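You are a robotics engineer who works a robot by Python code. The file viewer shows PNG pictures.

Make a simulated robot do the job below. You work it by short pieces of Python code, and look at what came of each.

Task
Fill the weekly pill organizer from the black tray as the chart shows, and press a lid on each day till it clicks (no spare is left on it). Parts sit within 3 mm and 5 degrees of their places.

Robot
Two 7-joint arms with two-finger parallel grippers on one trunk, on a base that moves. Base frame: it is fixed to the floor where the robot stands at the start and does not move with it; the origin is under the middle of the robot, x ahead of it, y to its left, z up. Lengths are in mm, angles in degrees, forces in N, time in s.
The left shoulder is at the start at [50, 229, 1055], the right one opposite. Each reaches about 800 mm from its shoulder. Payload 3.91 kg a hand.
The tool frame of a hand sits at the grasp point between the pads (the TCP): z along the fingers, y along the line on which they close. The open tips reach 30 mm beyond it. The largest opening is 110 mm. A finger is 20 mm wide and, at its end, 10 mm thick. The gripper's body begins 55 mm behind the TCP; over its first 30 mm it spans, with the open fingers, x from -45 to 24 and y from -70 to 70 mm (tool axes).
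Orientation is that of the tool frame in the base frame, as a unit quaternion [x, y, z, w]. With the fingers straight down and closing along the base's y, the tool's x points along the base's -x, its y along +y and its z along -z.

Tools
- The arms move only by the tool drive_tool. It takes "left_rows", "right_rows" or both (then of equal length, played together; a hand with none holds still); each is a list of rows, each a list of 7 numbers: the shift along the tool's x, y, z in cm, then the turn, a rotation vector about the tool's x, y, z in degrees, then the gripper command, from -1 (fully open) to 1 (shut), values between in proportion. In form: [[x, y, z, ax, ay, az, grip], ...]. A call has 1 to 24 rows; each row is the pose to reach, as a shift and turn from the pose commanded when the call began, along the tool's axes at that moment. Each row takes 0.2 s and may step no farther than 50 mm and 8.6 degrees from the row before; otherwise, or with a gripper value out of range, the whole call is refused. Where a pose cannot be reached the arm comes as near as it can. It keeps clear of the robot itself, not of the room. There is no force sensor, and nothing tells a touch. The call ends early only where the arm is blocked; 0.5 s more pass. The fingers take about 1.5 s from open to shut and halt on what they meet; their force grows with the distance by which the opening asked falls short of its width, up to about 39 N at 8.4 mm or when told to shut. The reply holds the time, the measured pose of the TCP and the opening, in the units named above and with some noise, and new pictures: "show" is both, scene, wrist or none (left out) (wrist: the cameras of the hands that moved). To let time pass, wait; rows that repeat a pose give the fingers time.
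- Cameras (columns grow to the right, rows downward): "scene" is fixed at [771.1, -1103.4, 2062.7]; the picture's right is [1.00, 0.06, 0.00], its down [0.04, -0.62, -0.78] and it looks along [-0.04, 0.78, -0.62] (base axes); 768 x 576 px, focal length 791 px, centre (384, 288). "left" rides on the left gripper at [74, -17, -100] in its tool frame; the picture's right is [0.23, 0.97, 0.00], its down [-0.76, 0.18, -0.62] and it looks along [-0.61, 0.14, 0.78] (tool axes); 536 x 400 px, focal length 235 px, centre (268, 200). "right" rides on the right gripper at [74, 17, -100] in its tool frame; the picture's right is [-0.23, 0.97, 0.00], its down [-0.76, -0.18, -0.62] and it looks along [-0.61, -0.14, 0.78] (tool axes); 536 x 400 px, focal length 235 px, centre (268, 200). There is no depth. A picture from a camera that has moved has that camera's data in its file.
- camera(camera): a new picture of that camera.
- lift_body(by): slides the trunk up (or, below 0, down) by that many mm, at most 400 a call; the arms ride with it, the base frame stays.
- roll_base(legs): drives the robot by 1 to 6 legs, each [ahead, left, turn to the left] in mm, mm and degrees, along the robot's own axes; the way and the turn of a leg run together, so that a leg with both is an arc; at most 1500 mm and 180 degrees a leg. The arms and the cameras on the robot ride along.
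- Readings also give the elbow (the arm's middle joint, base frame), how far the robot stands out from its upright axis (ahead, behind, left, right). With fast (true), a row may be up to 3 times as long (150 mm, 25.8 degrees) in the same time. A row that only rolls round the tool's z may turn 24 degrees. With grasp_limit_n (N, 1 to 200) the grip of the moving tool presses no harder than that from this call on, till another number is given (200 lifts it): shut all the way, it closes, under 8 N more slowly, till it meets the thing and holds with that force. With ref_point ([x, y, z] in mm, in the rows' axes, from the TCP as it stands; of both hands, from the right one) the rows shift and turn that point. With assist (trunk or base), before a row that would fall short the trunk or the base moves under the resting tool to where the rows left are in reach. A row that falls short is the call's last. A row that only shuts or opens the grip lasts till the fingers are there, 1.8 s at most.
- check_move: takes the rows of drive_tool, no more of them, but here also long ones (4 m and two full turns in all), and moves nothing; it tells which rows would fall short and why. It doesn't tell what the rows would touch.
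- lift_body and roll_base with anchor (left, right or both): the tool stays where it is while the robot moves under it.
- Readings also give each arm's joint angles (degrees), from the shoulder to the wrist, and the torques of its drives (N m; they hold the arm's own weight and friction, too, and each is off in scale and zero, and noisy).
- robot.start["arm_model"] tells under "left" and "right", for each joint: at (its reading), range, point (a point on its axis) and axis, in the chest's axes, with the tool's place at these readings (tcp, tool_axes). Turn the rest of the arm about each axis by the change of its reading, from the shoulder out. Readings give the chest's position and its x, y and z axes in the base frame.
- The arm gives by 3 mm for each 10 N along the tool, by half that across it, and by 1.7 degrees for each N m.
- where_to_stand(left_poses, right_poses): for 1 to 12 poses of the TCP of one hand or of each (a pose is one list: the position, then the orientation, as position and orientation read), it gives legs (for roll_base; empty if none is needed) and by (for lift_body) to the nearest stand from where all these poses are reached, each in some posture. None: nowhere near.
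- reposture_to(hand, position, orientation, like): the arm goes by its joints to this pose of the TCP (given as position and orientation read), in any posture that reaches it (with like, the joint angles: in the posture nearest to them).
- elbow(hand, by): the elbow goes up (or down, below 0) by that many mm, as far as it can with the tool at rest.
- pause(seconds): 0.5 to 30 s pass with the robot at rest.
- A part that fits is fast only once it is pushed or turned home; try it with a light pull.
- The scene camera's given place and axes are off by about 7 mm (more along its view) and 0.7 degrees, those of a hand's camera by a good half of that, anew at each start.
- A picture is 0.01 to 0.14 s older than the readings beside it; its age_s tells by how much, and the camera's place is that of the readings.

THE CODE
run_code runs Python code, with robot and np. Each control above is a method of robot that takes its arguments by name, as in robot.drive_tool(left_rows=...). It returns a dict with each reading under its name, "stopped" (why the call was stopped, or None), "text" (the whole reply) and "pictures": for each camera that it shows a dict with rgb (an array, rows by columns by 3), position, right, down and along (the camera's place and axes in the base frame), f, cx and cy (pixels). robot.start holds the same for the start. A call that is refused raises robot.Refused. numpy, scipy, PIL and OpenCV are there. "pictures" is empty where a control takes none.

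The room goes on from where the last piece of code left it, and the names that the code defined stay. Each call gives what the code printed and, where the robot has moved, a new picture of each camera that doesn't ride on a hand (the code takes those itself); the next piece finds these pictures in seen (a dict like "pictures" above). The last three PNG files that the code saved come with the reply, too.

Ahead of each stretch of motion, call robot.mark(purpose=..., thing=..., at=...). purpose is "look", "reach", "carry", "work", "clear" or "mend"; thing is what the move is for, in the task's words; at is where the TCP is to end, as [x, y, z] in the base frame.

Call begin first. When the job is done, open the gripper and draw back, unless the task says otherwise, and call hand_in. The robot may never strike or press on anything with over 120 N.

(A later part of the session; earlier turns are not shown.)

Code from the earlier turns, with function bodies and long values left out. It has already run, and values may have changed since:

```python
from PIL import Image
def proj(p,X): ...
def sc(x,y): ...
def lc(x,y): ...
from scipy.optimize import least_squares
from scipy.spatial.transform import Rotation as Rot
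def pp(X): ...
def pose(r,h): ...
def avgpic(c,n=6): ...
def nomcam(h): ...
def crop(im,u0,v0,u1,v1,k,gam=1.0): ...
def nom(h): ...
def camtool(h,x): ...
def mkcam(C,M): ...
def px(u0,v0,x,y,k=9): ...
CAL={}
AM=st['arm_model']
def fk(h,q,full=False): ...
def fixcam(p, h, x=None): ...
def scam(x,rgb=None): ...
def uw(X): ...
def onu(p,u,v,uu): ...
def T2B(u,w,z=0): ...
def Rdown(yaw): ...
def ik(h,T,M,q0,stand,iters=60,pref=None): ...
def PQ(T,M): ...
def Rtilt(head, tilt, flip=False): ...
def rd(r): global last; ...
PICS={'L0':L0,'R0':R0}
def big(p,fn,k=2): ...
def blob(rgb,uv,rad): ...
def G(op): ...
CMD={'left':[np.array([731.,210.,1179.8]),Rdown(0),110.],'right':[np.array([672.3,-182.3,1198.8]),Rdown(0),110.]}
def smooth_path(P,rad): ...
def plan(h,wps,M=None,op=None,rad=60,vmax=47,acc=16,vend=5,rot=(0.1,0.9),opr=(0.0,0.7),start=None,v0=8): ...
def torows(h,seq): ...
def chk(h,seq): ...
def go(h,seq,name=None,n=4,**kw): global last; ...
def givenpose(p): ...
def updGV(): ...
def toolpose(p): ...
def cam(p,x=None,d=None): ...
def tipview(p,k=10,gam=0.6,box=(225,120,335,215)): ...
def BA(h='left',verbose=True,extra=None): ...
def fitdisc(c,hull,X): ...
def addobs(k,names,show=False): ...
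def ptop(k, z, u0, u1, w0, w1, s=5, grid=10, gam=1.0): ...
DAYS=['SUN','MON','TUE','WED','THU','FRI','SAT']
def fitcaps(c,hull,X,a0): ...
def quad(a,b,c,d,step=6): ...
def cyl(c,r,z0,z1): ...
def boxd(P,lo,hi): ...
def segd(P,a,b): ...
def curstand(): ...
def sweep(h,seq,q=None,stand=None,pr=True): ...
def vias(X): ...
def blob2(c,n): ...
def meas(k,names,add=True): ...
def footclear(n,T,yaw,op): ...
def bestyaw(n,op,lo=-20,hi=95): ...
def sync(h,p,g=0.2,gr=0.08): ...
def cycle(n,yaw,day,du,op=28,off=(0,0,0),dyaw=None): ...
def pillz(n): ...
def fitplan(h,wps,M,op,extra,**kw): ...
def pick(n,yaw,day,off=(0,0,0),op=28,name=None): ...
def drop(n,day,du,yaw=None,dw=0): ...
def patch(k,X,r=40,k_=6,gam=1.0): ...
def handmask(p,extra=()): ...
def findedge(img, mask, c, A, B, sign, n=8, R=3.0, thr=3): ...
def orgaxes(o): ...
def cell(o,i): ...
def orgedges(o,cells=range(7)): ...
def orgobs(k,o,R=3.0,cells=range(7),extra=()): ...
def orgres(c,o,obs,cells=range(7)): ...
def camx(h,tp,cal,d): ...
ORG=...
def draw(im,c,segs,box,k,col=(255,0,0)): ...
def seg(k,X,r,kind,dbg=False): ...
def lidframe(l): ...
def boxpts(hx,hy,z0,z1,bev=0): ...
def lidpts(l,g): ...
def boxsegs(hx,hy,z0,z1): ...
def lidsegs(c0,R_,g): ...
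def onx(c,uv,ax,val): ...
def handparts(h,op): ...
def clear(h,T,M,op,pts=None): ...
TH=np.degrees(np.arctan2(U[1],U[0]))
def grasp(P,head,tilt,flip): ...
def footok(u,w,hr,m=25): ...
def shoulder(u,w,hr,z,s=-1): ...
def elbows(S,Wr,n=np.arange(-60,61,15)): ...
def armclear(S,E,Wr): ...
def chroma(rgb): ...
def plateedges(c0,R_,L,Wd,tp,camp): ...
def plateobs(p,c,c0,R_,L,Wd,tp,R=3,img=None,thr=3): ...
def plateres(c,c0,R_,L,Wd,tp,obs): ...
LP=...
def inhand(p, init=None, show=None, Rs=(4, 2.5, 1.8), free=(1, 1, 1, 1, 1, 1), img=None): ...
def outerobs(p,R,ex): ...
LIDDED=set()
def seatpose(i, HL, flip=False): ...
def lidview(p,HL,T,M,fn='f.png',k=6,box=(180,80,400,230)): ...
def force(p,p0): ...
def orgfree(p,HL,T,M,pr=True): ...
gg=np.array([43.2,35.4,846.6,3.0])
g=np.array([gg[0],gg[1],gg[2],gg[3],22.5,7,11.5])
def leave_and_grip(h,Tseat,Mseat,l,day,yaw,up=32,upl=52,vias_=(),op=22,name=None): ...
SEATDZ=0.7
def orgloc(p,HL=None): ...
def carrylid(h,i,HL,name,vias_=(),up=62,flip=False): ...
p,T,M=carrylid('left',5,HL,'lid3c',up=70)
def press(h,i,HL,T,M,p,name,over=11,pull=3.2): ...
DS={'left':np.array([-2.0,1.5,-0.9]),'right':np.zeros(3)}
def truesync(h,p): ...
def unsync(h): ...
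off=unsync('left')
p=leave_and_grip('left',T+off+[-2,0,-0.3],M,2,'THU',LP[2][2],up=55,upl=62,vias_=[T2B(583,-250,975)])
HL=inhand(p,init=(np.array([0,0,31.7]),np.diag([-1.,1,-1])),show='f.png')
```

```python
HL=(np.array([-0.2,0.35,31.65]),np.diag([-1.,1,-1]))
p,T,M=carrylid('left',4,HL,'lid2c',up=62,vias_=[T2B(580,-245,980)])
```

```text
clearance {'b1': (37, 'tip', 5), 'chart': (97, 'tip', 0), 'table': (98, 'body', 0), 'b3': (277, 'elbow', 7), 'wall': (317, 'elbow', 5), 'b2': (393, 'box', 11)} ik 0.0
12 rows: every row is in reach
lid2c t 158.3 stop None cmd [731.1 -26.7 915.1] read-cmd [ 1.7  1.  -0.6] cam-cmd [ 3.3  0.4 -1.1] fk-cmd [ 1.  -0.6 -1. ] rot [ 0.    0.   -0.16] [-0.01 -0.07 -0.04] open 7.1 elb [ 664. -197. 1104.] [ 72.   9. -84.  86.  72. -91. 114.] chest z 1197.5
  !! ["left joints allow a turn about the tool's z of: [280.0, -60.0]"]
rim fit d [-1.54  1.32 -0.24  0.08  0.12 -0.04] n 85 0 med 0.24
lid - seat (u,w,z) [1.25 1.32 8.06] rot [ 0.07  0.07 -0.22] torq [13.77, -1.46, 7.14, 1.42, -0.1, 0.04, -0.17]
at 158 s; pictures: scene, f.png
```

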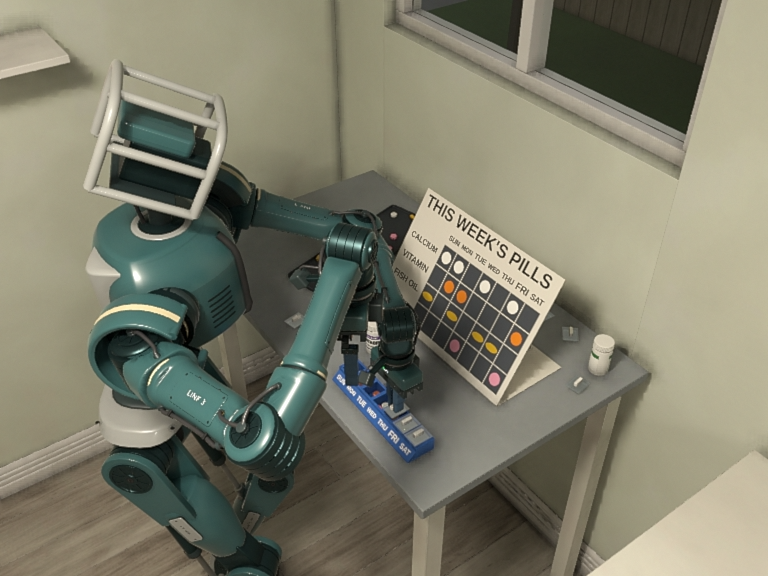

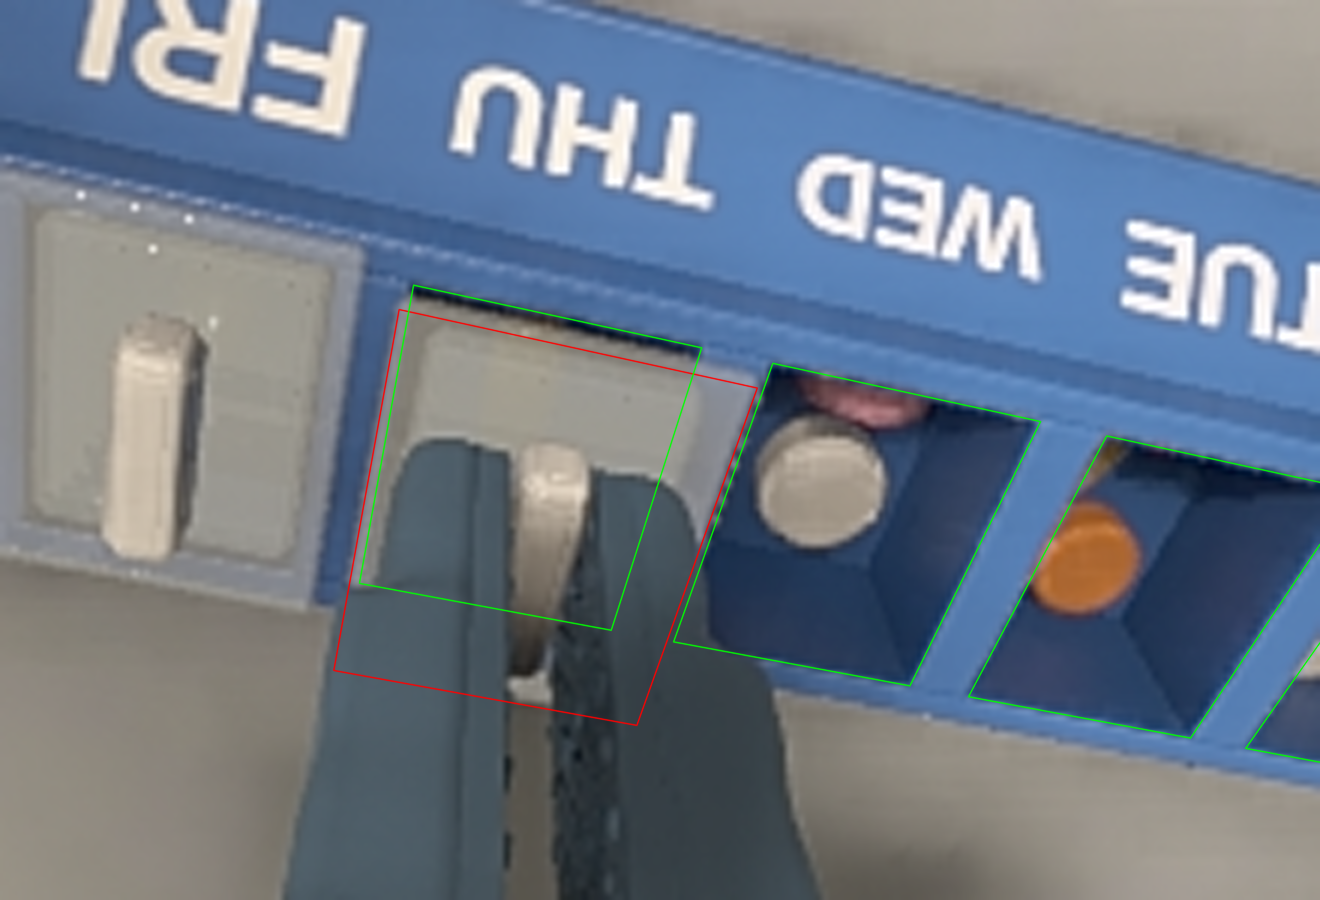

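```python
q=press('left',4,HL,T,M,p,'lid2g',pull=2.8)
```

```text
lid2g t 160.7 stop None cmd [731.1 -26.7 908.9] read-cmd [ 1.6 -2.1  0.4] cam-cmd [ 1.5  0.3 -0.4] fk-cmd [ 0.4 -2.1  0.1] rot [-0.04  0.11  0.35] [ 0.05 -0.03  0.53] open 7.1 elb [ 660. -197. 1098.] [ 71.   9. -84.  86.  71. -91. 114.] chest z 1197.4
  !! ["left joints allow a turn about the tool's z of: [280.0, -60.0]"]
rim fit d [-0.52  1.07 -2.64  0.07  0.06 -0.13] n 86 0 med 0.25
lid - seat (u,w,z) [ 0.12 -0.24  0.28] rot [0.08 0.08 0.23] torq [15.13, -1.05, 7.52, 1.54, -0.01, 0.01, -0.08]
free fit: lid-seat [ 0.39  0.   -0.31] organizer tilt about u,w,z [-0.26  0.11  0.06] hand z by reading - seat 2.9 med 0.32
force on the thing (u,w,z) [0.2 0.4 2.4] moment [-0.06  0.05  0.07]
at 161 s; pictures: scene, f.png
```

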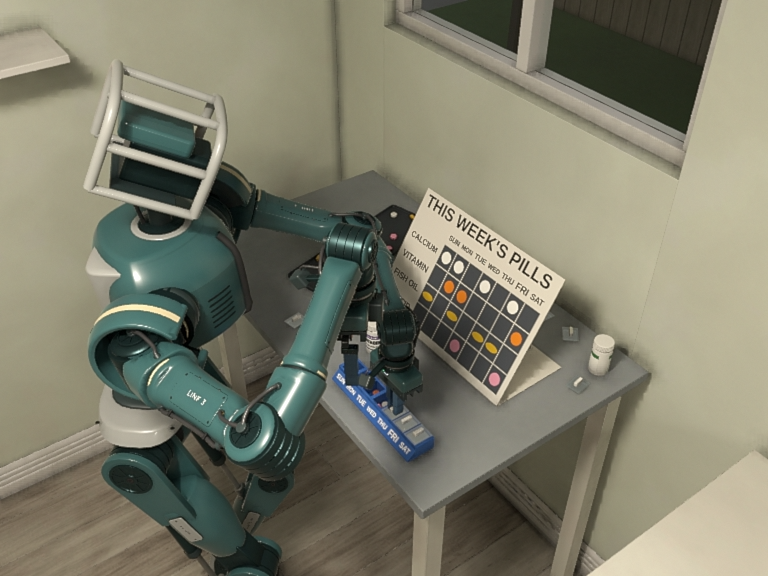

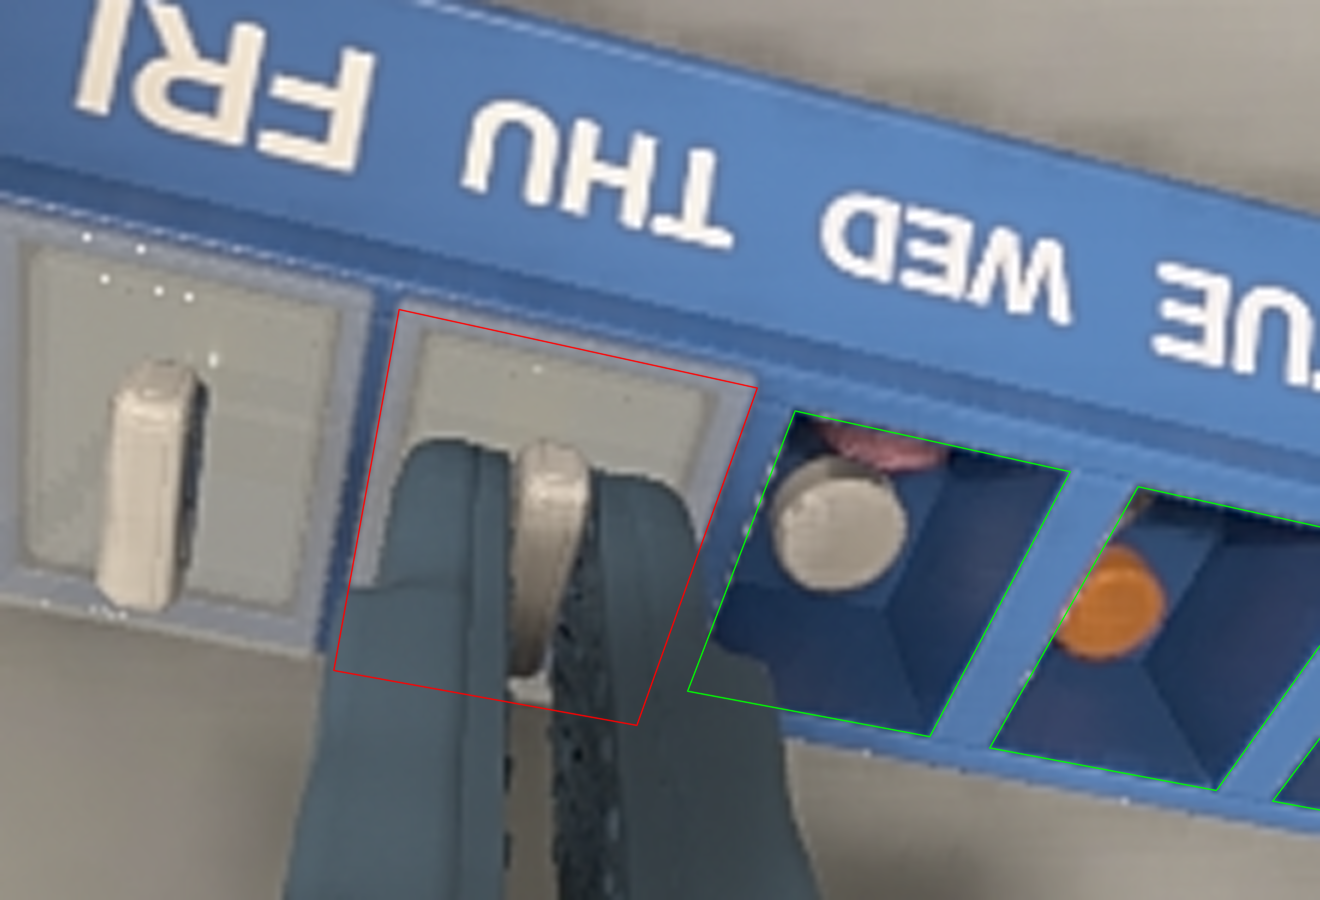

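```python
off=unsync('left'); Ts=T+off+[0,0,-0.3]
def basepose(r=None):
    r=r or last; ch=r['chest position']; ax=r['chest axes'][0]; return np.array([ch[0],ch[1],0.]),np.degrees(np.arctan2(ax[1],ax[0]))
def Rz(a): return Rot.from_euler('z',a,degrees=True).as_matrix()
def legto(u,w,hr):
    P,hd=basepose(); th=TH+hr-hd; D=Rz(-hd)@(T2B(u,w)-P); v=Rz(-th/2)@D/np.sinc(np.radians(th/2)/np.pi)
    return [float(v[0]),float(v[1]),float(th)]
def before(Tw,Mw,u,w,hr):
    P,hd=basepose(); R_=Rz(hd-TH-hr); return P+R_@(Tw-T2B(u,w)),R_@Mw
ST1=(215,-450,0)
Tb,Mb=before(np.r_[LP[1][:2],975.],Rdown(LP[1][2]),*ST1); print(uw(Tb),legto(*ST1))
pre=[[Ts,M,0],[Ts,M,0],[Ts,M,18]]
seq=pre+plan('left',[Ts+[0,0,60],T2B(600,-280,982),Tb],Mb,22,rad=60,acc=12,vend=4,start=pre[-1])
if sweep('left',seq)>14 and chk('left',seq):
    robot.mark(purpose='reach',thing='lid for WED',at=[float(LP[1][0]),float(LP[1][1]),878.3])
    p=go('left',seq,'toLid1',n=4)
    r0=last; r=robot.roll_base(legs=[legto(*ST1)]); rd(r); P,hd=basepose(); print(uw(P),hd-TH)
```

```text
[ 711. -118.  975.] [73.29029716057417, -259.948277259537, 38.550393950581416]
clearance {'table': (120, 'body', 2), 'b1': (27, 'tip', 10), 'chart': (72, 'tip', 15), 'b3': (244, 'box', 15), 'wall': (319, 'elbow', 9), 'b2': (393, 'box', 2)} ik 0.0
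16 rows: every row is in reach
toLid1 t 164.5 stop None cmd [629.1 351.5 975. ] read-cmd [-0.7 -0.5 -1.2] cam-cmd [ 0.2 -2.1 -1.2] fk-cmd [-1.2 -2.1 -0.5] rot [0.11 0.01 0.08] [0.16 0.08 0.28] open 22.0 elb [ 644.  176. 1183.] [ 67.  84. -73. 127.  85. -87.  53.] chest z 1197.9
  !! ["left joints allow a turn about the tool's z of: [220.0, -110.0]"]
t 167.5 stopped None
  left [485.7, 266.1, 974.8] [-0.423, 0.906, 0.001, 0.0] 22.0 [67.3, 84.4, -73.2, 126.9, 84.6, -86.8, 53.2] elb [184.8, 262.9, 1183.0]
  right [854.6, -118.5, 1199.5] [-0.336, 0.942, 0.0, 0.0] 109.7 [101.6, 44.4, -66.6, 110.9, -69.3, 115.7, -107.0] elb [940.3, -373.7, 1252.1]
  [447.8, -213.3, 38.8] [448.5, -215.2, 1198.1] [-418.0, 85.0]
[ 216. -448.    0.] 0.5855765861243043
at 167 s; pictures: scene
```

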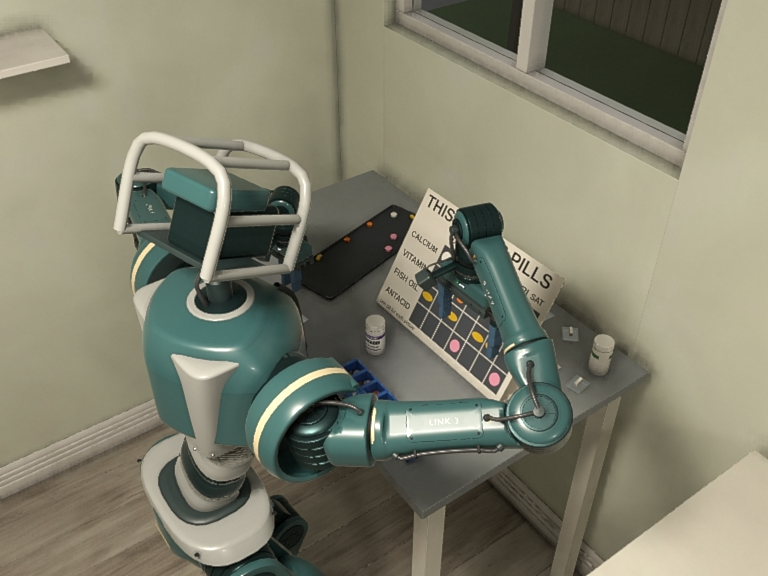

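```python
def snap(h,name,n=8):
    p=avgpic(h,n); p['r']=last; p['h']=h; PICS[name]=p; return p
def recmd(h,p):
    T_,R_=toolpose(p); CMD[h][0]=T_.copy(); CMD[h][1]=R_.copy(); DS[h]=np.zeros(3)
pl=snap('left','L9'); pr=snap('right','R3'); recmd('left',pl); recmd('right',pr); updGV()
big(pl,'l.png'); big(pr,'r.png')
def fitlid(views,l0,z=None,Rs=(5,3,1.8),show=None,r=45,k=5):
    z=gg[2] if z is None else z; l=np.array(l0,float)
    for R in Rs:
        O=[plateobs(PICS[kk],cam(kk),np.r_[l[:2],z],lidframe(l),gg[0],gg[1],gg[3],R) for kk in views]
        f=lambda l:np.concatenate([plateres(cam(kk),np.r_[l[:2],z],lidframe(l),gg[0],gg[1],gg[3],o) for kk,o in zip(views,O) if o]+[(l-l0)/[20,20,30]])
        rr=least_squares(f,l,loss='cauchy',f_scale=0.5); l=rr.x
    print('lid',l.round(1),uw(np.r_[l[:2],z]),'n',[len(o) for o in O],'med',np.median(np.abs(rr.fun)).round(2))
    if show:
        ts=[]
        for kk in views:
            X=np.r_[l[:2],z]; c=cam(kk); u,v=proj(c,X).astype(int); t=patch(kk,X,r,k,0.8); raw=t.copy(); draw(t,c,lidsegs(X,lidframe(l),g),np.array([u-r,v-r,0,0]),k); ts.append(np.vstack([raw,t]))
        Image.fromarray(np.hstack(ts)).save(show)
    return l
l1=fitlid(['L9'],LP[1],show='t.png')
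```

```text
left 49 [ 72.85 -17.55 -99.91] [1.04 1.19 0.85] [-0.01  0.02 -0.16]
right 3 [ 74.45  17.17 -99.27] [0.62 0.82 0.91] [0.01 0.01 0.06]
lid [490.  264.8  49.1] [548. -99. 847.] n [40] med 0.19
at 167 s; pictures: l.png, r.png, t.png
```

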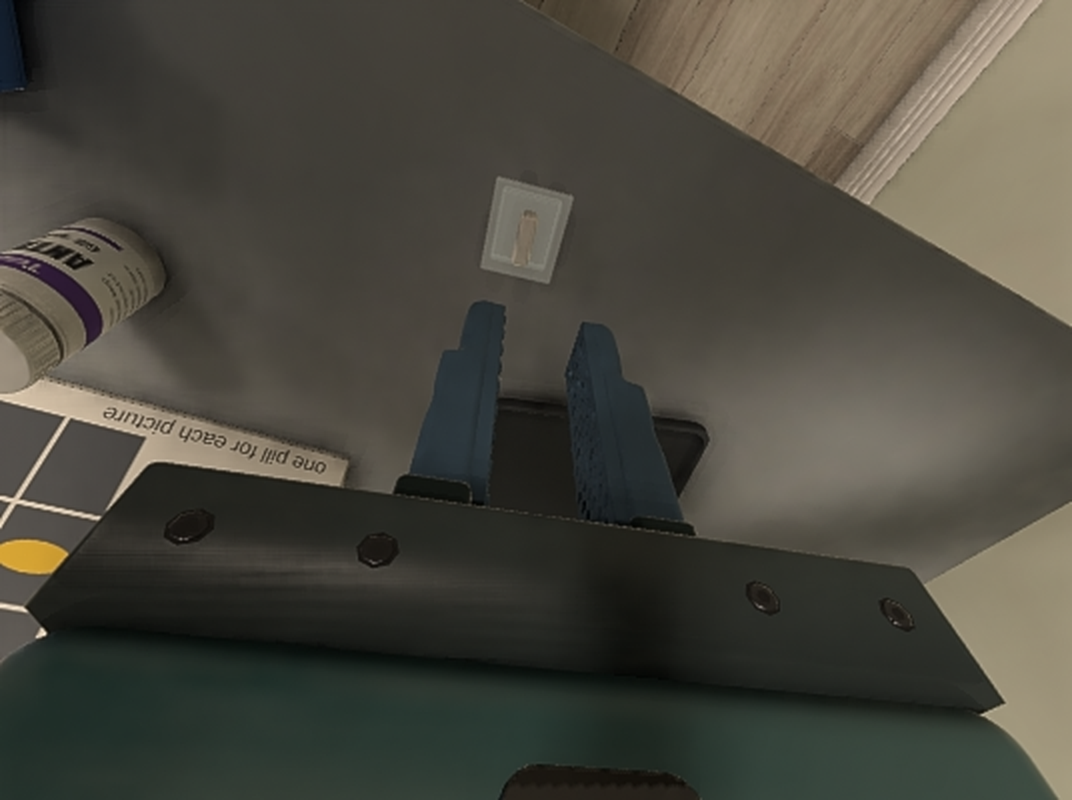

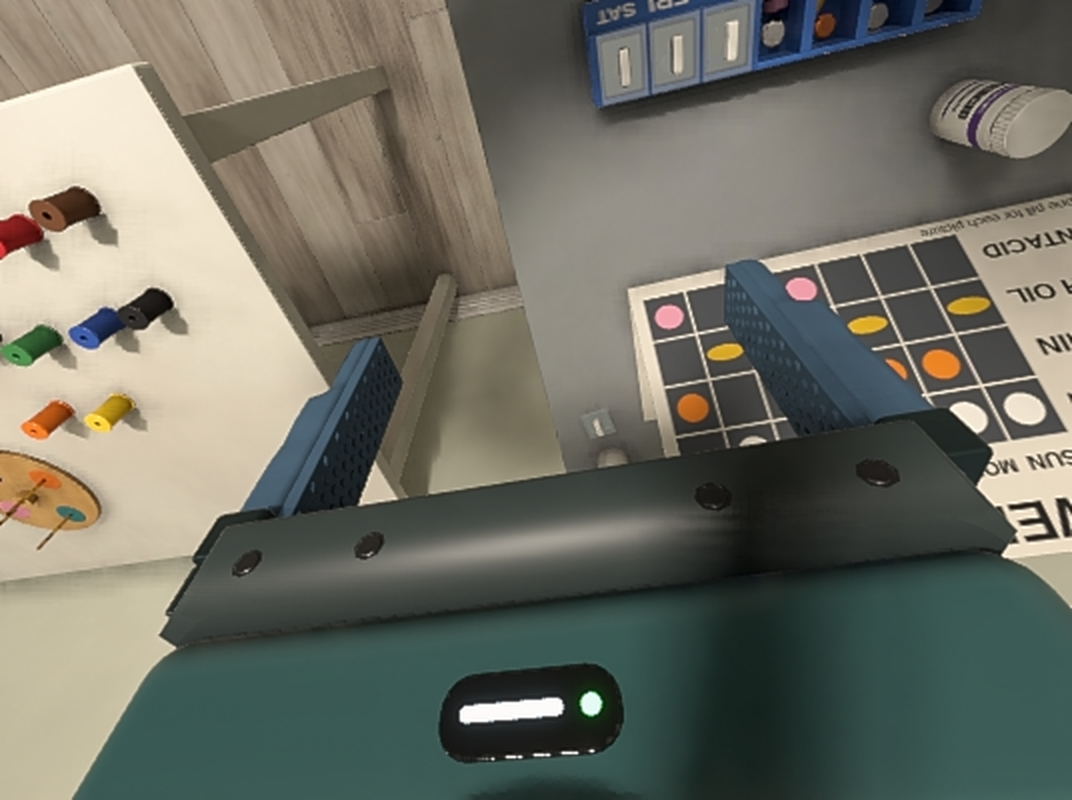

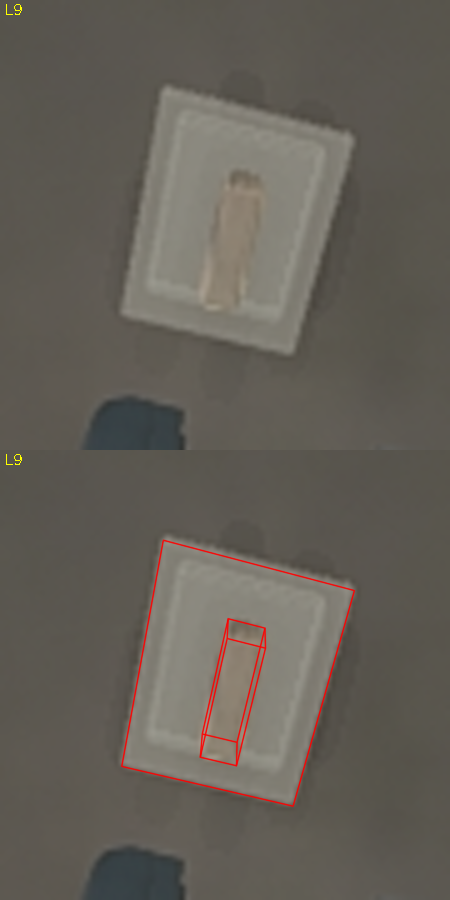

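```python
LP[1]=l1
Tg=np.r_[l1[:2],878.6]; Mg=Rdown(l1[2])
seq=plan('left',[Tg+[0,0,45],Tg],Mg,22,rad=30,acc=12,vend=2)+[[Tg,Mg,22],[Tg,Mg,0]]
assert sweep('left',seq)>14 and chk('left',seq)
p=go('left',seq,'lid1b',n=8,grasp_limit_n=25); print(p['r']['left_joint torques'])
HL=inhand(p,init=(np.array([0,0,31.7]),np.diag([-1.,1,-1])),show='f1.png')
assert abs(p['r']['left_opening']-7.05)<0.6 and abs(HL[0][2]-31.7)<2
HL=(HL[0]+[-0.1,-0.1,0.15],np.diag([-1.,1,-1]))
p,T,M=carrylid('left',3,HL,'lid1c',up=62,vias_=[T2B(553,-270,955)])
```

```text
clearance {'b1': (121, 'body', 4), 'table': (92, 'body', 6), 'chart': (173, 'box', 6), 'b3': (385, 'box', 6), 'wall': (498, 'box', 6), 'b2': (602, 'body', 6)} ik 0.0
7 rows: every row is in reach
lid1b t 169.8 stop None cmd [490.  264.8 878.6] read-cmd [0.8 0.4 0.5] cam-cmd [2.1 0.4 0.4] fk-cmd [0.6 0.9 1. ] rot [ 0.15 -0.06 -0.11] [0.18 0.03 0.08] open 6.8 elb [ 328.   83. 1161.] [ 56.  80. -80. 121.  72. -74.  54.] chest z 1197.9
  !! ["left joints allow a turn about the tool's z of: [220.0, -120.0]"]
[6.08, 5.24, 5.33, 0.72, -0.24, 0.13, -0.06]
in hand [ 0.65  0.18 31.16] [ 0.   0.5 -0.2] n [10  0  5  2] med 0.27
clearance {'table': (98, 'body', 0), 'b1': (58, 'tip', 5), 'chart': (176, 'box', 0), 'b3': (385, 'box', 0), 'wall': (494, 'elbow', 10), 'b2': (403, 'box', 11)} ik 0.0
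12 rows: every row is in reach
lid1c t 172.7 stop None cmd [707.9   4.2 914.7] read-cmd [ 1.4  0.7 -0. ] cam-cmd [ 0.5  2.2 -1. ] fk-cmd [0.8 1.2 0.7] rot [0.14 0.29 0.2 ] [0.24 0.22 0.3 ] open 6.8 elb [ 543. -140. 1084.] [ 67.  18. -85. 111.  69. -96.  90.] chest z 1198.1
  !! ["left joints allow a turn about the tool's z of: [260.0, -90.0]"]
rim fit d [-1.38  1.9   0.52  0.1   0.07 -0.05] n 61 0 med 0.27
lid - seat (u,w,z) [1.07 3.33 9.03] rot [0.29 0.32 0.12] torq [11.45, 0.09, 6.27, 2.11, -0.13, 0.11, -0.06]
at 173 s; pictures: scene, f1.png, f.png
```

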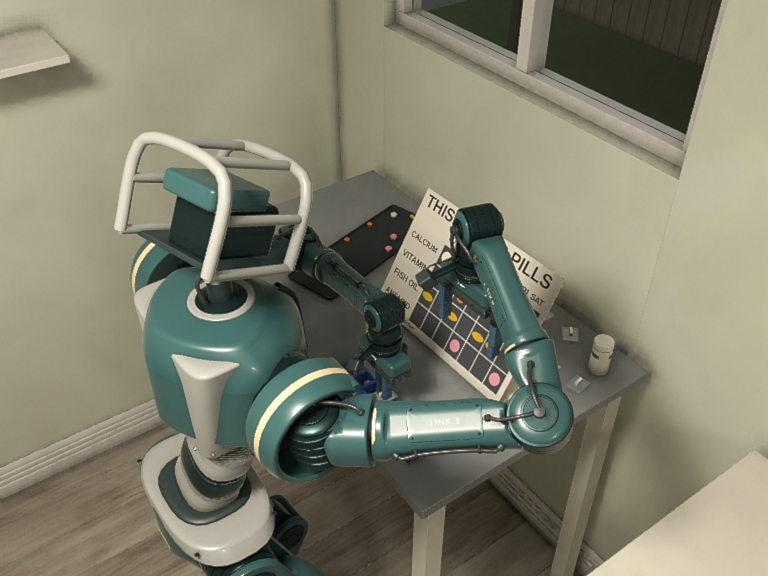

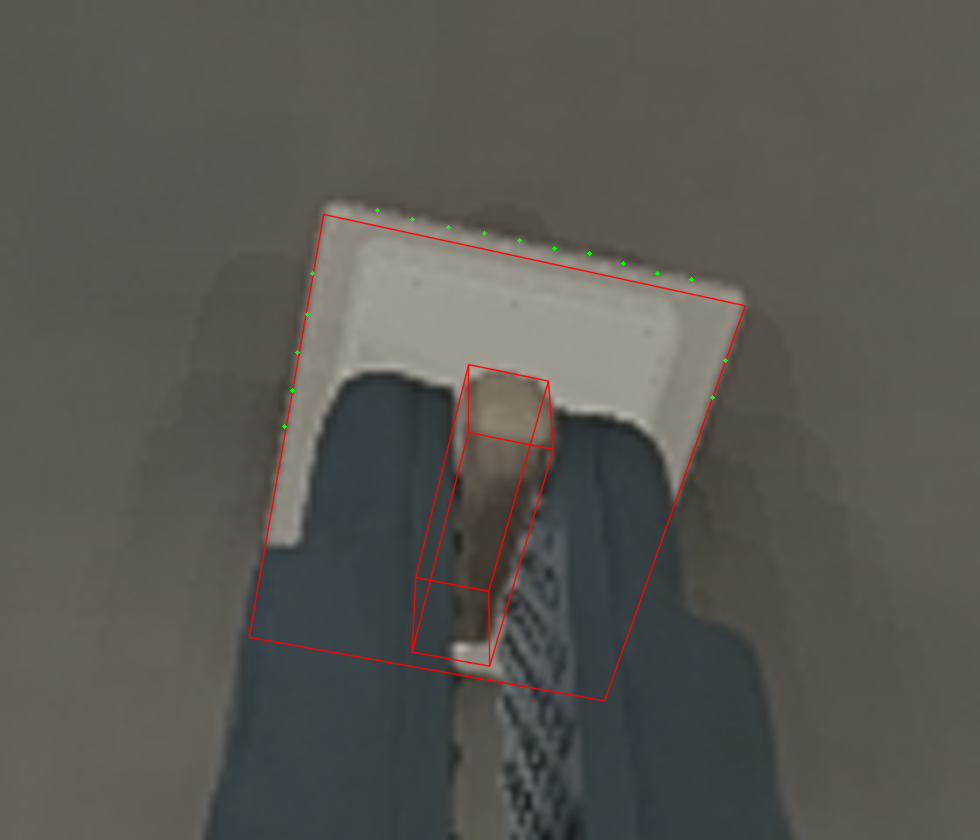

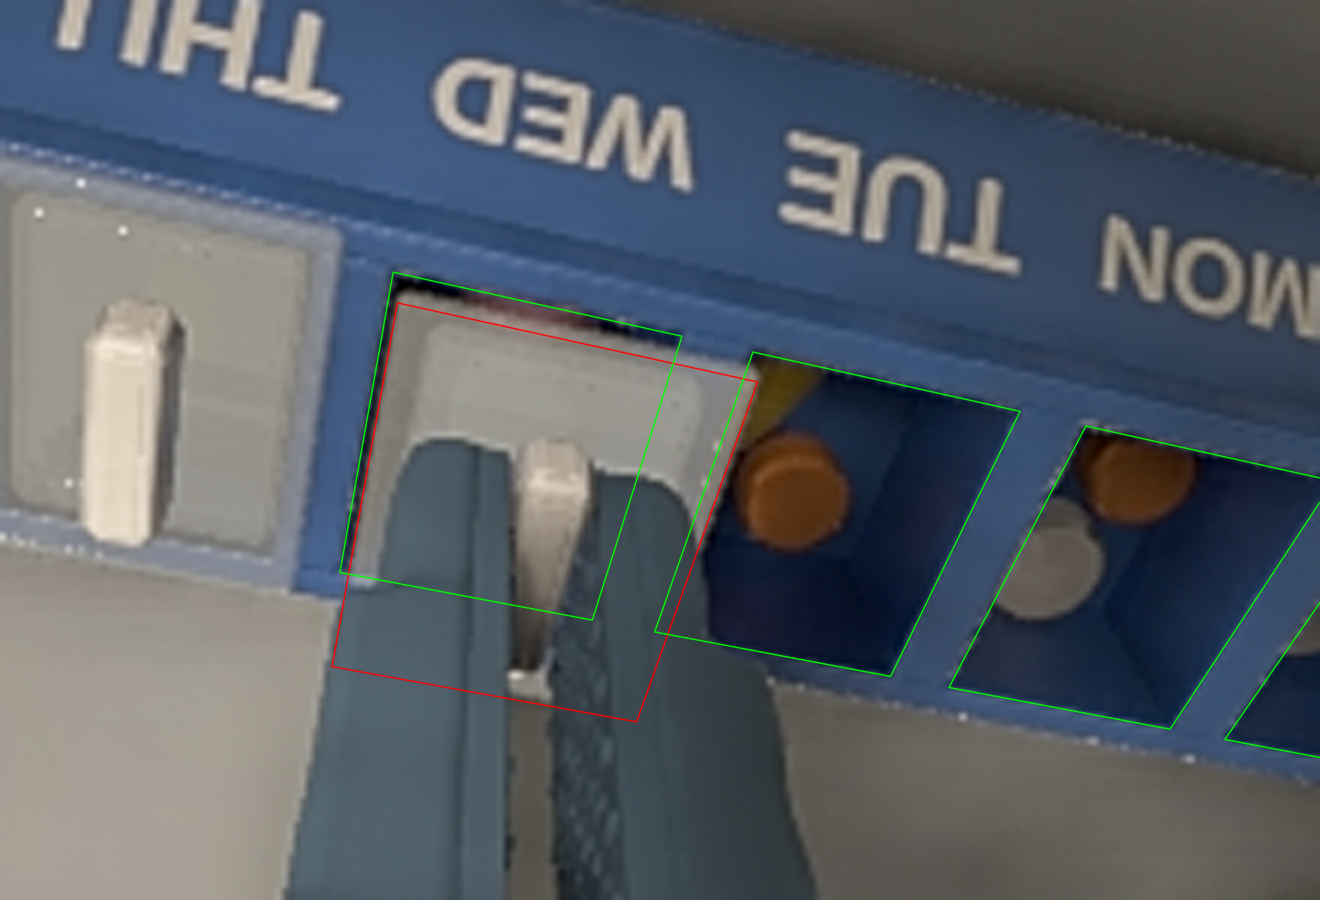

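```python
q=press('left',3,HL,T,M,p,'lid1g',pull=2.8)
```

```text
lid1g t 175.1 stop None cmd [707.9   4.2 908.5] read-cmd [ 3.  -3.6 -3.1] cam-cmd [ 2.6 -3.  -2.6] fk-cmd [ 1.8 -2.9 -1.9] rot [ 0.04 -0.11  0.1 ] [ 0.   -0.04  0.23] open 6.8 elb [ 539. -142. 1076.] [ 66.  18. -85. 111.  68. -95.  90.] chest z 1197.6
  !! ["left joints allow a turn about the tool's z of: [260.0, -90.0]"]
rim fit d [-2.24  2.63  1.03  0.   -0.04 -0.02] n 63 0 med 0.25
lid - seat (u,w,z) [-0.43 -0.7   1.03] rot [ 0.02 -0.12  0.06] torq [11.86, 0.01, 7.49, 2.34, 0.06, 0.0, -0.04]
free fit: lid-seat [-0.57 -0.79  1.31] organizer tilt about u,w,z [0.12 0.01 0.06] hand z by reading - seat 0.0 med 0.33
force on the thing (u,w,z) [-0.4  0.6  3.5] moment [-0.07  0.06  0.02]
at 175 s; pictures: scene, f.png
```

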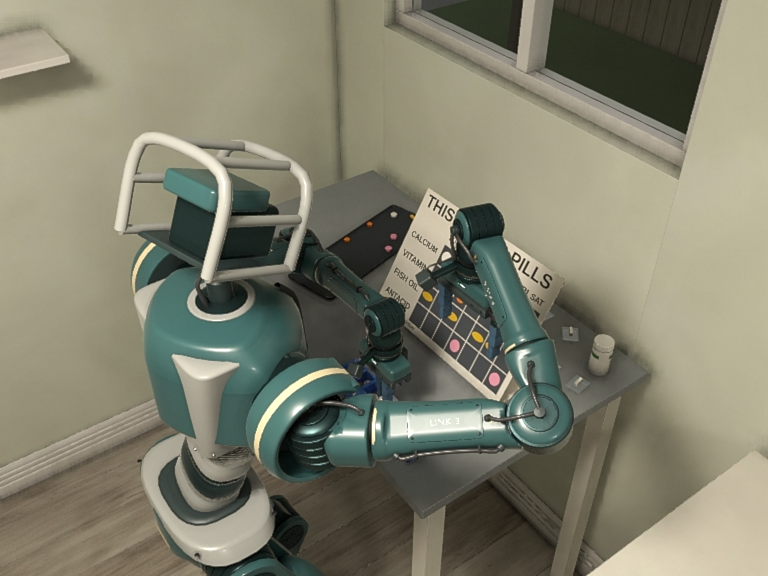

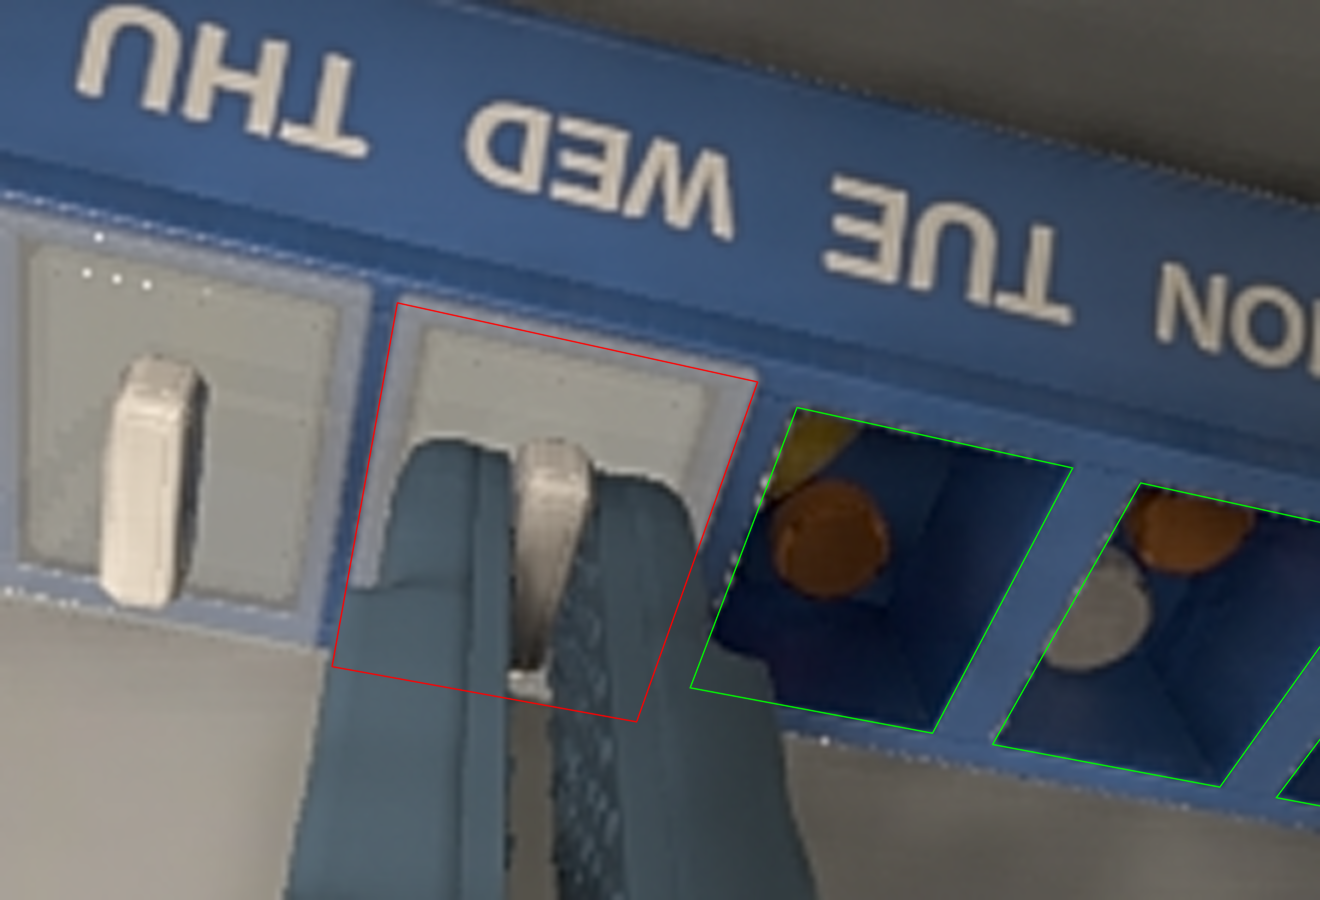

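```python
q2=go('left',[[T+[0,0,4.2],M,0],[T+[0,0,5.5],M,0]],'lid1h',n=8); lidview(q2,HL,T,M); orgfree(q2,HL,T,M); force(q2,p)
```

```text
lid1h t 175.7 stop None cmd [707.9   4.2 911.2] read-cmd [ 0.8 -3.  -2.2] cam-cmd [ 2.2 -2.4 -2.2] fk-cmd [ 1.3 -2.9 -1.8] rot [-0.11 -0.04  0.1 ] [-0.09 -0.06  0.24] open 6.8 elb [ 541. -141. 1078.] [ 66.  18. -85. 111.  68. -96.  90.] chest z 1198.0
  !! ["left joints allow a turn about the tool's z of: [260.0, -90.0]"]
rim fit d [-1.09  1.85 -1.81 -0.07 -0.18 -0.09] n 63 0 med 0.27
lid - seat (u,w,z) [-0.71 -0.9   1.52] rot [-0.16 -0.24 -0.  ] torq [13.05, -0.62, 7.82, 2.13, 0.01, -0.01, -0.01]
free fit: lid-seat [-0.74 -0.79  1.54] organizer tilt about u,w,z [0.24 0.27 0.13] hand z by reading - seat 3.3 med 0.32
force on the thing (u,w,z) [0.1 0.3 5.3] moment [-0.04  0.13  0.05]
at 176 s; pictures: scene, f.png
```

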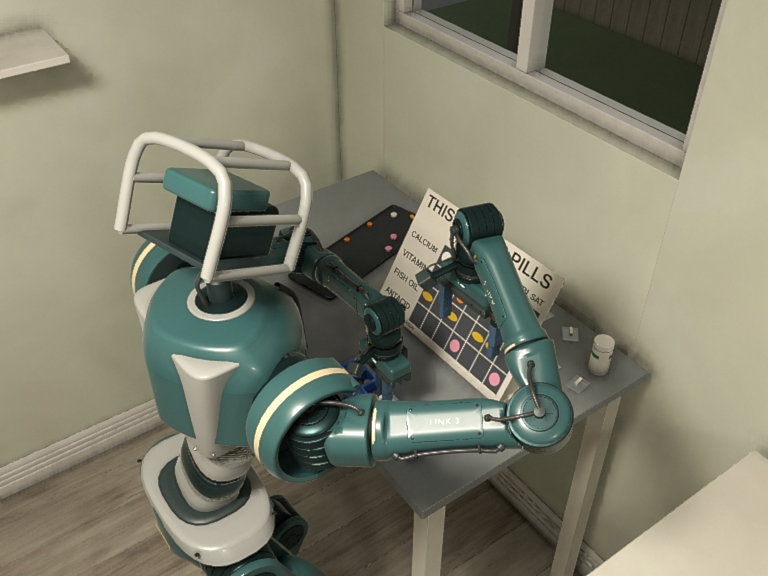

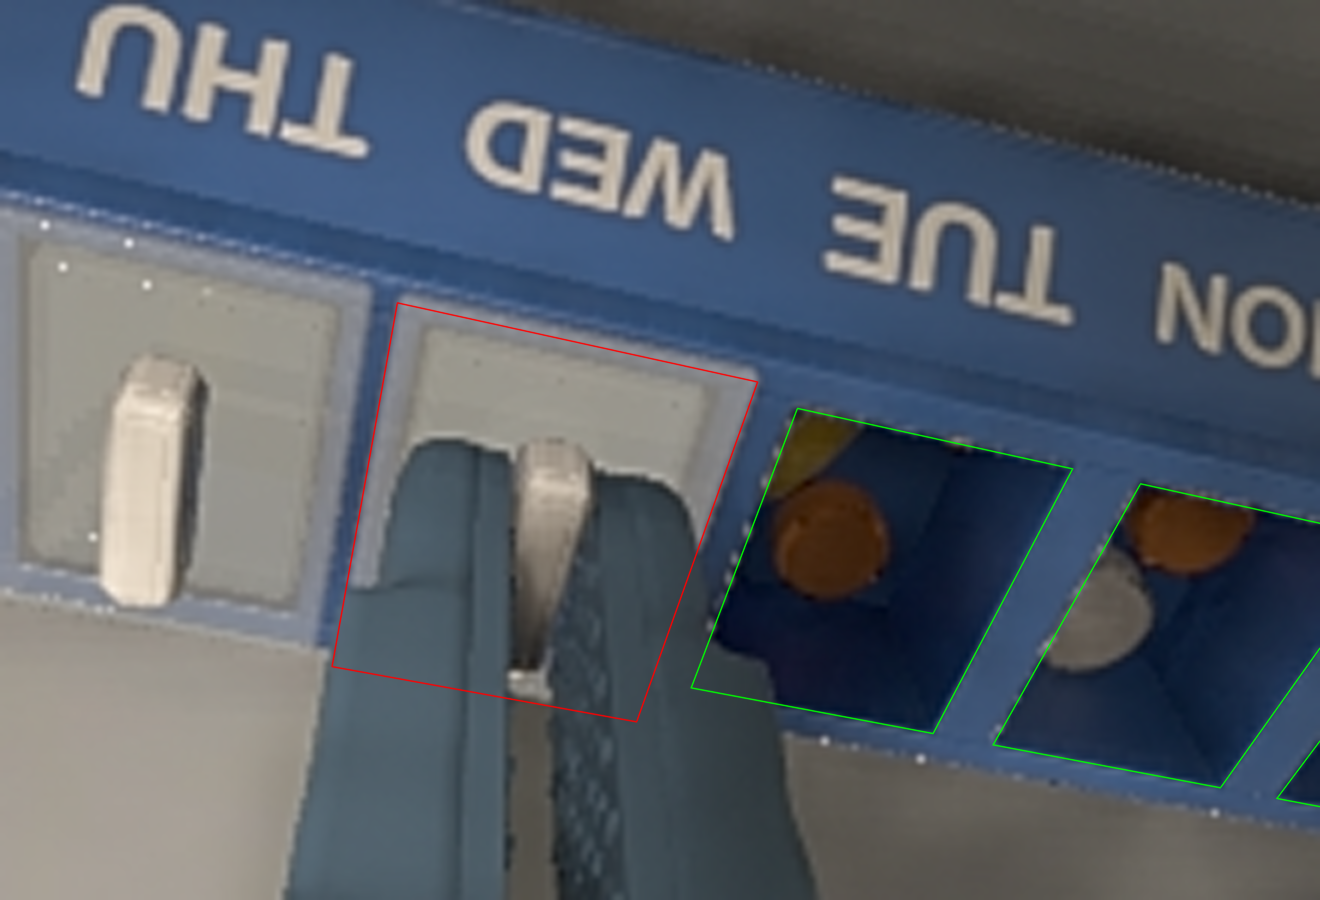

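```python
Tw=T.copy(); Mw=M.copy()
def iksw(h,T,M,q0,stand,sw,iters=6):
    # IK with the elbow led toward swivel angle sw (0: level and outward)
    q=np.array(q0,float); x,y,hd,zc=stand; Rb=Rz(hd); lo,hi=np.array(AM[h]['range']).T
    S=np.array([x,y,zc])+Rb@np.array(AM[h]['point'][1]); Wr=T-190*M[:,2]; es=elbows(S,Wr,[sw if h=='right' else 180-sw])
    if es is None: return q,999,None
    E=Rb.T@(es[0][1]-[x,y,zc]); Tl=Rb.T@(T-[x,y,zc]); Ml=Rb.T@M
    def f(q):
        t,m,pts,_=fk(h,q,True); return np.r_[t-Tl,300*Rot.from_matrix(Ml@m.T).as_rotvec(),0.05*(pts[3]-E)]
    r=least_squares(f,np.clip(q,lo+.01,hi-.01),bounds=(lo,hi),max_nfev=40); t,m,pts,_=fk(h,r.x,True)
    return r.x,np.linalg.norm(r.fun[:6]),(Rb@pts.T).T+[x,y,zc]
def mkstand(u,w,hr,z): P=T2B(u,w); return (P[0],P[1],TH+hr,z)
L5=T2B(927,-626,849);L6=T2B(1031,-505,849);L7=T2B(1025,-418,849)
keys={'5':grasp(L5,52,0,False),'6':grasp(L6,91,22,False),'7up':grasp(L7,TH+80,48,True),'7dn':grasp(L7,TH+72,45,False),
 'SUN0':grasp(cell(ORG,0)+[0,0,6],38,0,False),'MON22':grasp(cell(ORG,1)+[0,0,6],38,22,False),'TUE48up':grasp(cell(ORG,2)+[0,0,6],218,48,True),'TUE45dn':grasp(cell(ORG,2)+[0,0,6],218,45,False)}
qr=np.array(last['right_joint angles'])
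for s_ in [(215,-680,85,1100),(215,-720,88,1100),(215,-720,88,1150),(215,-760,90,1110)]:
    print(s_,'foot',round(footok(*s_[:3]))); stn=mkstand(*s_)
    for n,(T_,M_) in keys.items():
        for sw in (0,-15):
            q0=qr.copy(); q0[6]={'7up':150,'TUE48up':100,'TUE45dn':-100}.get(n,-20); q0[5]=80
            q_,e,pts=iksw('right',T_,M_,q0,stn,sw)
            if pts is None: print('  ',n,'out of reach'); break
            cl=clear('right',T_,M_,20,pts); arm=[c for c in cl if c[2] in('fore','fore2','elbow','upper')][0]
            print('  ',n,sw,round(e,1),q_.round(),'d',np.linalg.norm(pts[5]-pts[1]).round(),[(round(c[0]),c[1],c[2]) for c in cl[:2]+[arm]])
            if n[0] not in '67': break
```

```text
(215, -680, 85, 1100) foot 34
   5 0 0.0 [  96.  123.  -97.   84.  -93.   87. -148.] d 481.0 [(13, 'b2', 'box'), (23, 'chart', 'wj'), (33, 'chart', 'fore')]
   6 0 51.5 [  77.  111.  -93.   78.  -90.   53. -172.] d 500.0 [(-12, 'chart', 'fore'), (23, 'b2', 'body'), (-12, 'chart', 'fore')]
   6 -15 51.5 [  78.  111.  -94.   78.  -90.   53. -172.] d 500.0 [(-12, 'chart', 'fore'), (23, 'b2', 'body'), (-12, 'chart', 'fore')]
   7up 0 0.0 [ 123.  107. -127.   53.  -52.   51.  -63.] d 563.0 [(25, 'b2', 'box'), (26, 'wall', 'body'), (40, 'chart', 'fore2')]
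   7up -15 0.0 [ 140.  111. -129.   53.  -68.   57.  -59.] d 563.0 [(25, 'b2', 'box'), (26, 'wall', 'body'), (39, 'chart', 'fore2')]
   7dn 0 84.5 [  51.  109.  -88.   86.  -90.    9. -172.] d 472.0 [(-27, 'chart', 'fore'), (24, 'b2', 'cam'), (-27, 'chart', 'fore')]
   7dn -15 84.5 [  51.  109.  -88.   86.  -90.    9. -172.] d 472.0 [(-27, 'chart', 'fore'), (24, 'b2', 'cam'), (-27, 'chart', 'fore')]
   SUN0 0 0.0 [ 88.  71. -89. 119. -91.  89. -47.] d 344.0 [(47, 'b1', 'box'), (54, 'b1', 'body'), (71, 'chart', 'elbow')]
   MON22 0 0.0 [  86.   64.  -90.  131. -104.  108.  -29.] d 291.0 [(78, 'b1', 'tip'), (80, 'b1', 'finger'), (80, 'chart', 'elbow')]
   TUE48up 0 0.0 [ 129.  100. -138.  112.  -51.   78.  -87.] d 373.0 [(44, 'b1', 'body'), (67, 'table', 'box'), (70, 'chart', 'fore2')]
   TUE45dn 0 228.1 [  30.   43.   13.  144.  -62.  115. -172.] d 227.0 [(11, 'table', 'elbow'), (21, 'table', 'upper'), (11, 'table', 'elbow')]
(215, -720, 88, 1100) foot 35
   5 0 0.0 [  96.  122.  -97.   82.  -93.   87. -145.] d 485.0 [(13, 'b2', 'box'), (23, 'chart', 'wj'), (33, 'chart', 'fore')]
   6 0 47.1 [  80.  109.  -95.   75.  -90.   54. -172.] d 510.0 [(-6, 'chart', 'fore'), (23, 'b2', 'body'), (-6, 'chart', 'fore')]
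   6 -15 47.1 [  80.  109.  -95.   75.  -90.   54. -172.] d 510.0 [(-6, 'chart', 'fore'), (23, 'b2', 'body'), (-6, 'chart', 'fore')]
   7up 0 0.0 [ 126.  105. -129.   50.  -53.   51.  -62.] d 569.0 [(25, 'b2', 'box'), (26, 'wall', 'body'), (40, 'b2', 'fore')]
   7up -15 0.0 [ 142.  110. -131.   50.  -69.   56.  -58.] d 569.0 [(25, 'b2', 'box'), (26, 'wall', 'body'), (40, 'b2', 'fore')]
   7dn 0 81.5 [  57.  108.  -91.   84.  -90.   12. -172.] d 482.0 [(-22, 'chart', 'fore'), (24, 'b2', 'cam'), (-22, 'chart', 'fore')]
   7dn -15 81.5 [  57.  108.  -91.   84.  -90.   12. -172.] d 482.0 [(-22, 'chart', 'fore'), (24, 'b2', 'cam'), (-22, 'chart', 'fore')]
   SUN0 0 0.0 [ 88.  70. -89. 113. -91.  89. -49.] d 371.0 [(47, 'b1', 'box'), (54, 'b1', 'body'), (79, 'chart', 'elbow')]
   MON22 0 0.0 [  86.   64.  -90.  125. -104.  107.  -32.] d 319.0 [(78, 'b1', 'tip'), (80, 'b1', 'finger'), (88, 'chart', 'elbow')]
   TUE48up 0 0.0 [ 139.   98. -147.  107.  -50.   77.  -87.] d 393.0 [(44, 'b1', 'body'), (67, 'table', 'box'), (69, 'chart', 'fore2')]
   TUE45dn 0 237.1 [  28.   44.   13.  144.  -66.  115. -172.] d 228.0 [(10, 'table', 'elbow'), (20, 'table', 'upper'), (10, 'table', 'elbow')]
(215, -720, 88, 1150) foot 35
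   5 0 0.0 [ 104.  123. -108.   81.  -96.   83. -146.] d 491.0 [(13, 'b2', 'box'), (23, 'chart', 'wj'), (33, 'chart', 'fore')]
   6 0 46.4 [  86.  107. -107.   72.  -90.   47. -172.] d 516.0 [(-9, 'chart', 'fore'), (23, 'b2', 'body'), (-9, 'chart', 'fore')]
   6 -15 46.4 [  87.  107. -108.   72.  -90.   47. -172.] d 516.0 [(-9, 'chart', 'fore'), (23, 'b2', 'body'), (-9, 'chart', 'fore')]
   7up 0 0.6 [ 112.   96. -147.   45.  -10.   43.  -84.] d 579.0 [(25, 'b2', 'box'), (26, 'wall', 'body'), (27, 'chart', 'fore2')]
   7up -15 0.7 [ 112.   97. -147.   45.  -10.   42.  -83.] d 579.0 [(25, 'b2', 'box'), (26, 'wall', 'body'), (27, 'chart', 'fore2')]
   7dn 0 78.4 [  59.  104.  -99.   79.  -90.    5. -172.] d 495.0 [(-23, 'chart', 'fore'), (24, 'b2', 'cam'), (-23, 'chart', 'fore')]
   7dn -15 78.4 [  59.  104. -100.   79.  -90.    5. -172.] d 495.0 [(-23, 'chart', 'fore'), (24, 'b2', 'cam'), (-23, 'chart', 'fore')]
   SUN0 0 0.0 [ 76.  70. -83. 112. -97.  85. -49.] d 375.0 [(47, 'b1', 'box'), (54, 'b1', 'body'), (93, 'chart', 'elbow')]
   MON22 0 0.0 [  77.   63.  -89.  123. -112.  103.  -32.] d 326.0 [(78, 'b1', 'tip'), (80, 'b1', 'finger'), (102, 'chart', 'elbow')]
   TUE48up 0 0.2 [ 126.   93. -147.  105.  -45.   67.  -97.] d 405.0 [(44, 'b1', 'body'), (67, 'table', 'box'), (83, 'chart', 'fore')]
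   TUE45dn 0 169.2 [  89.   65. -147.   79. -164.  -61. -150.] d 496.0 [(-5, 'chart', 'fore'), (3, 'table', 'fore'), (-5, 'chart', 'fore')]
(215, -760, 90, 1110) foot 28
   5 0 0.0 [  98.  120. -100.   80.  -93.   86. -142.] d 492.0 [(13, 'b2', 'box'), (23, 'chart', 'wj'), (33, 'chart', 'fore')]
   6 0 42.9 [  84.  106.  -98.   70.  -90.   54. -172.] d 522.0 [(-1, 'chart', 'fore'), (23, 'b2', 'body'), (-1, 'chart', 'fore')]
   6 -15 42.9 [  84.  106.  -98.   70.  -90.   54. -172.] d 522.0 [(-1, 'chart', 'fore'), (23, 'b2', 'body'), (-1, 'chart', 'fore')]
   7up 0 0.0 [ 139.  103. -142.   45.  -52.   50.  -63.] d 579.0 [(25, 'b2', 'box'), (26, 'wall', 'body'), (40, 'b2', 'fore')]
   7up -15 0.0 [ 152.  108. -141.   45.  -68.   55.  -59.] d 579.0 [(25, 'b2', 'box'), (26, 'wall', 'body'), (40, 'b2', 'fore')]
   7dn 0 78.1 [  61.  105.  -93.   79.  -90.   13. -172.] d 495.0 [(-17, 'chart', 'fore'), (24, 'b2', 'cam'), (-17, 'chart', 'fore')]
   7dn -15 78.1 [  61.  105.  -93.   79.  -90.   13. -172.] d 495.0 [(-17, 'chart', 'fore'), (24, 'b2', 'cam'), (-17, 'chart', 'fore')]
   SUN0 0 0.0 [ 86.  68. -88. 105. -92.  89. -52.] d 403.0 [(47, 'b1', 'box'), (54, 'b1', 'body'), (92, 'chart', 'elbow')]
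   MON22 0 0.0 [  85.   62.  -89.  117. -107.  106.  -36.] d 351.0 [(78, 'b1', 'tip'), (80, 'b1', 'finger'), (101, 'chart', 'elbow')]
   TUE48up 0 0.0 [-12.  83.   3. 101. -50.  77. -88.] d 419.0 [(44, 'b1', 'body'), (67, 'table', 'box'), (71, 'chart', 'fore2')]
   TUE45dn 0 253.2 [  28.   44.   10.  141.  -72.  115. -172.] d 244.0 [(22, 'table', 'elbow'), (32, 'table', 'upper'), (22, 'table', 'elbow')]
at 176 s; pictures: none, as the robot has not moved
```

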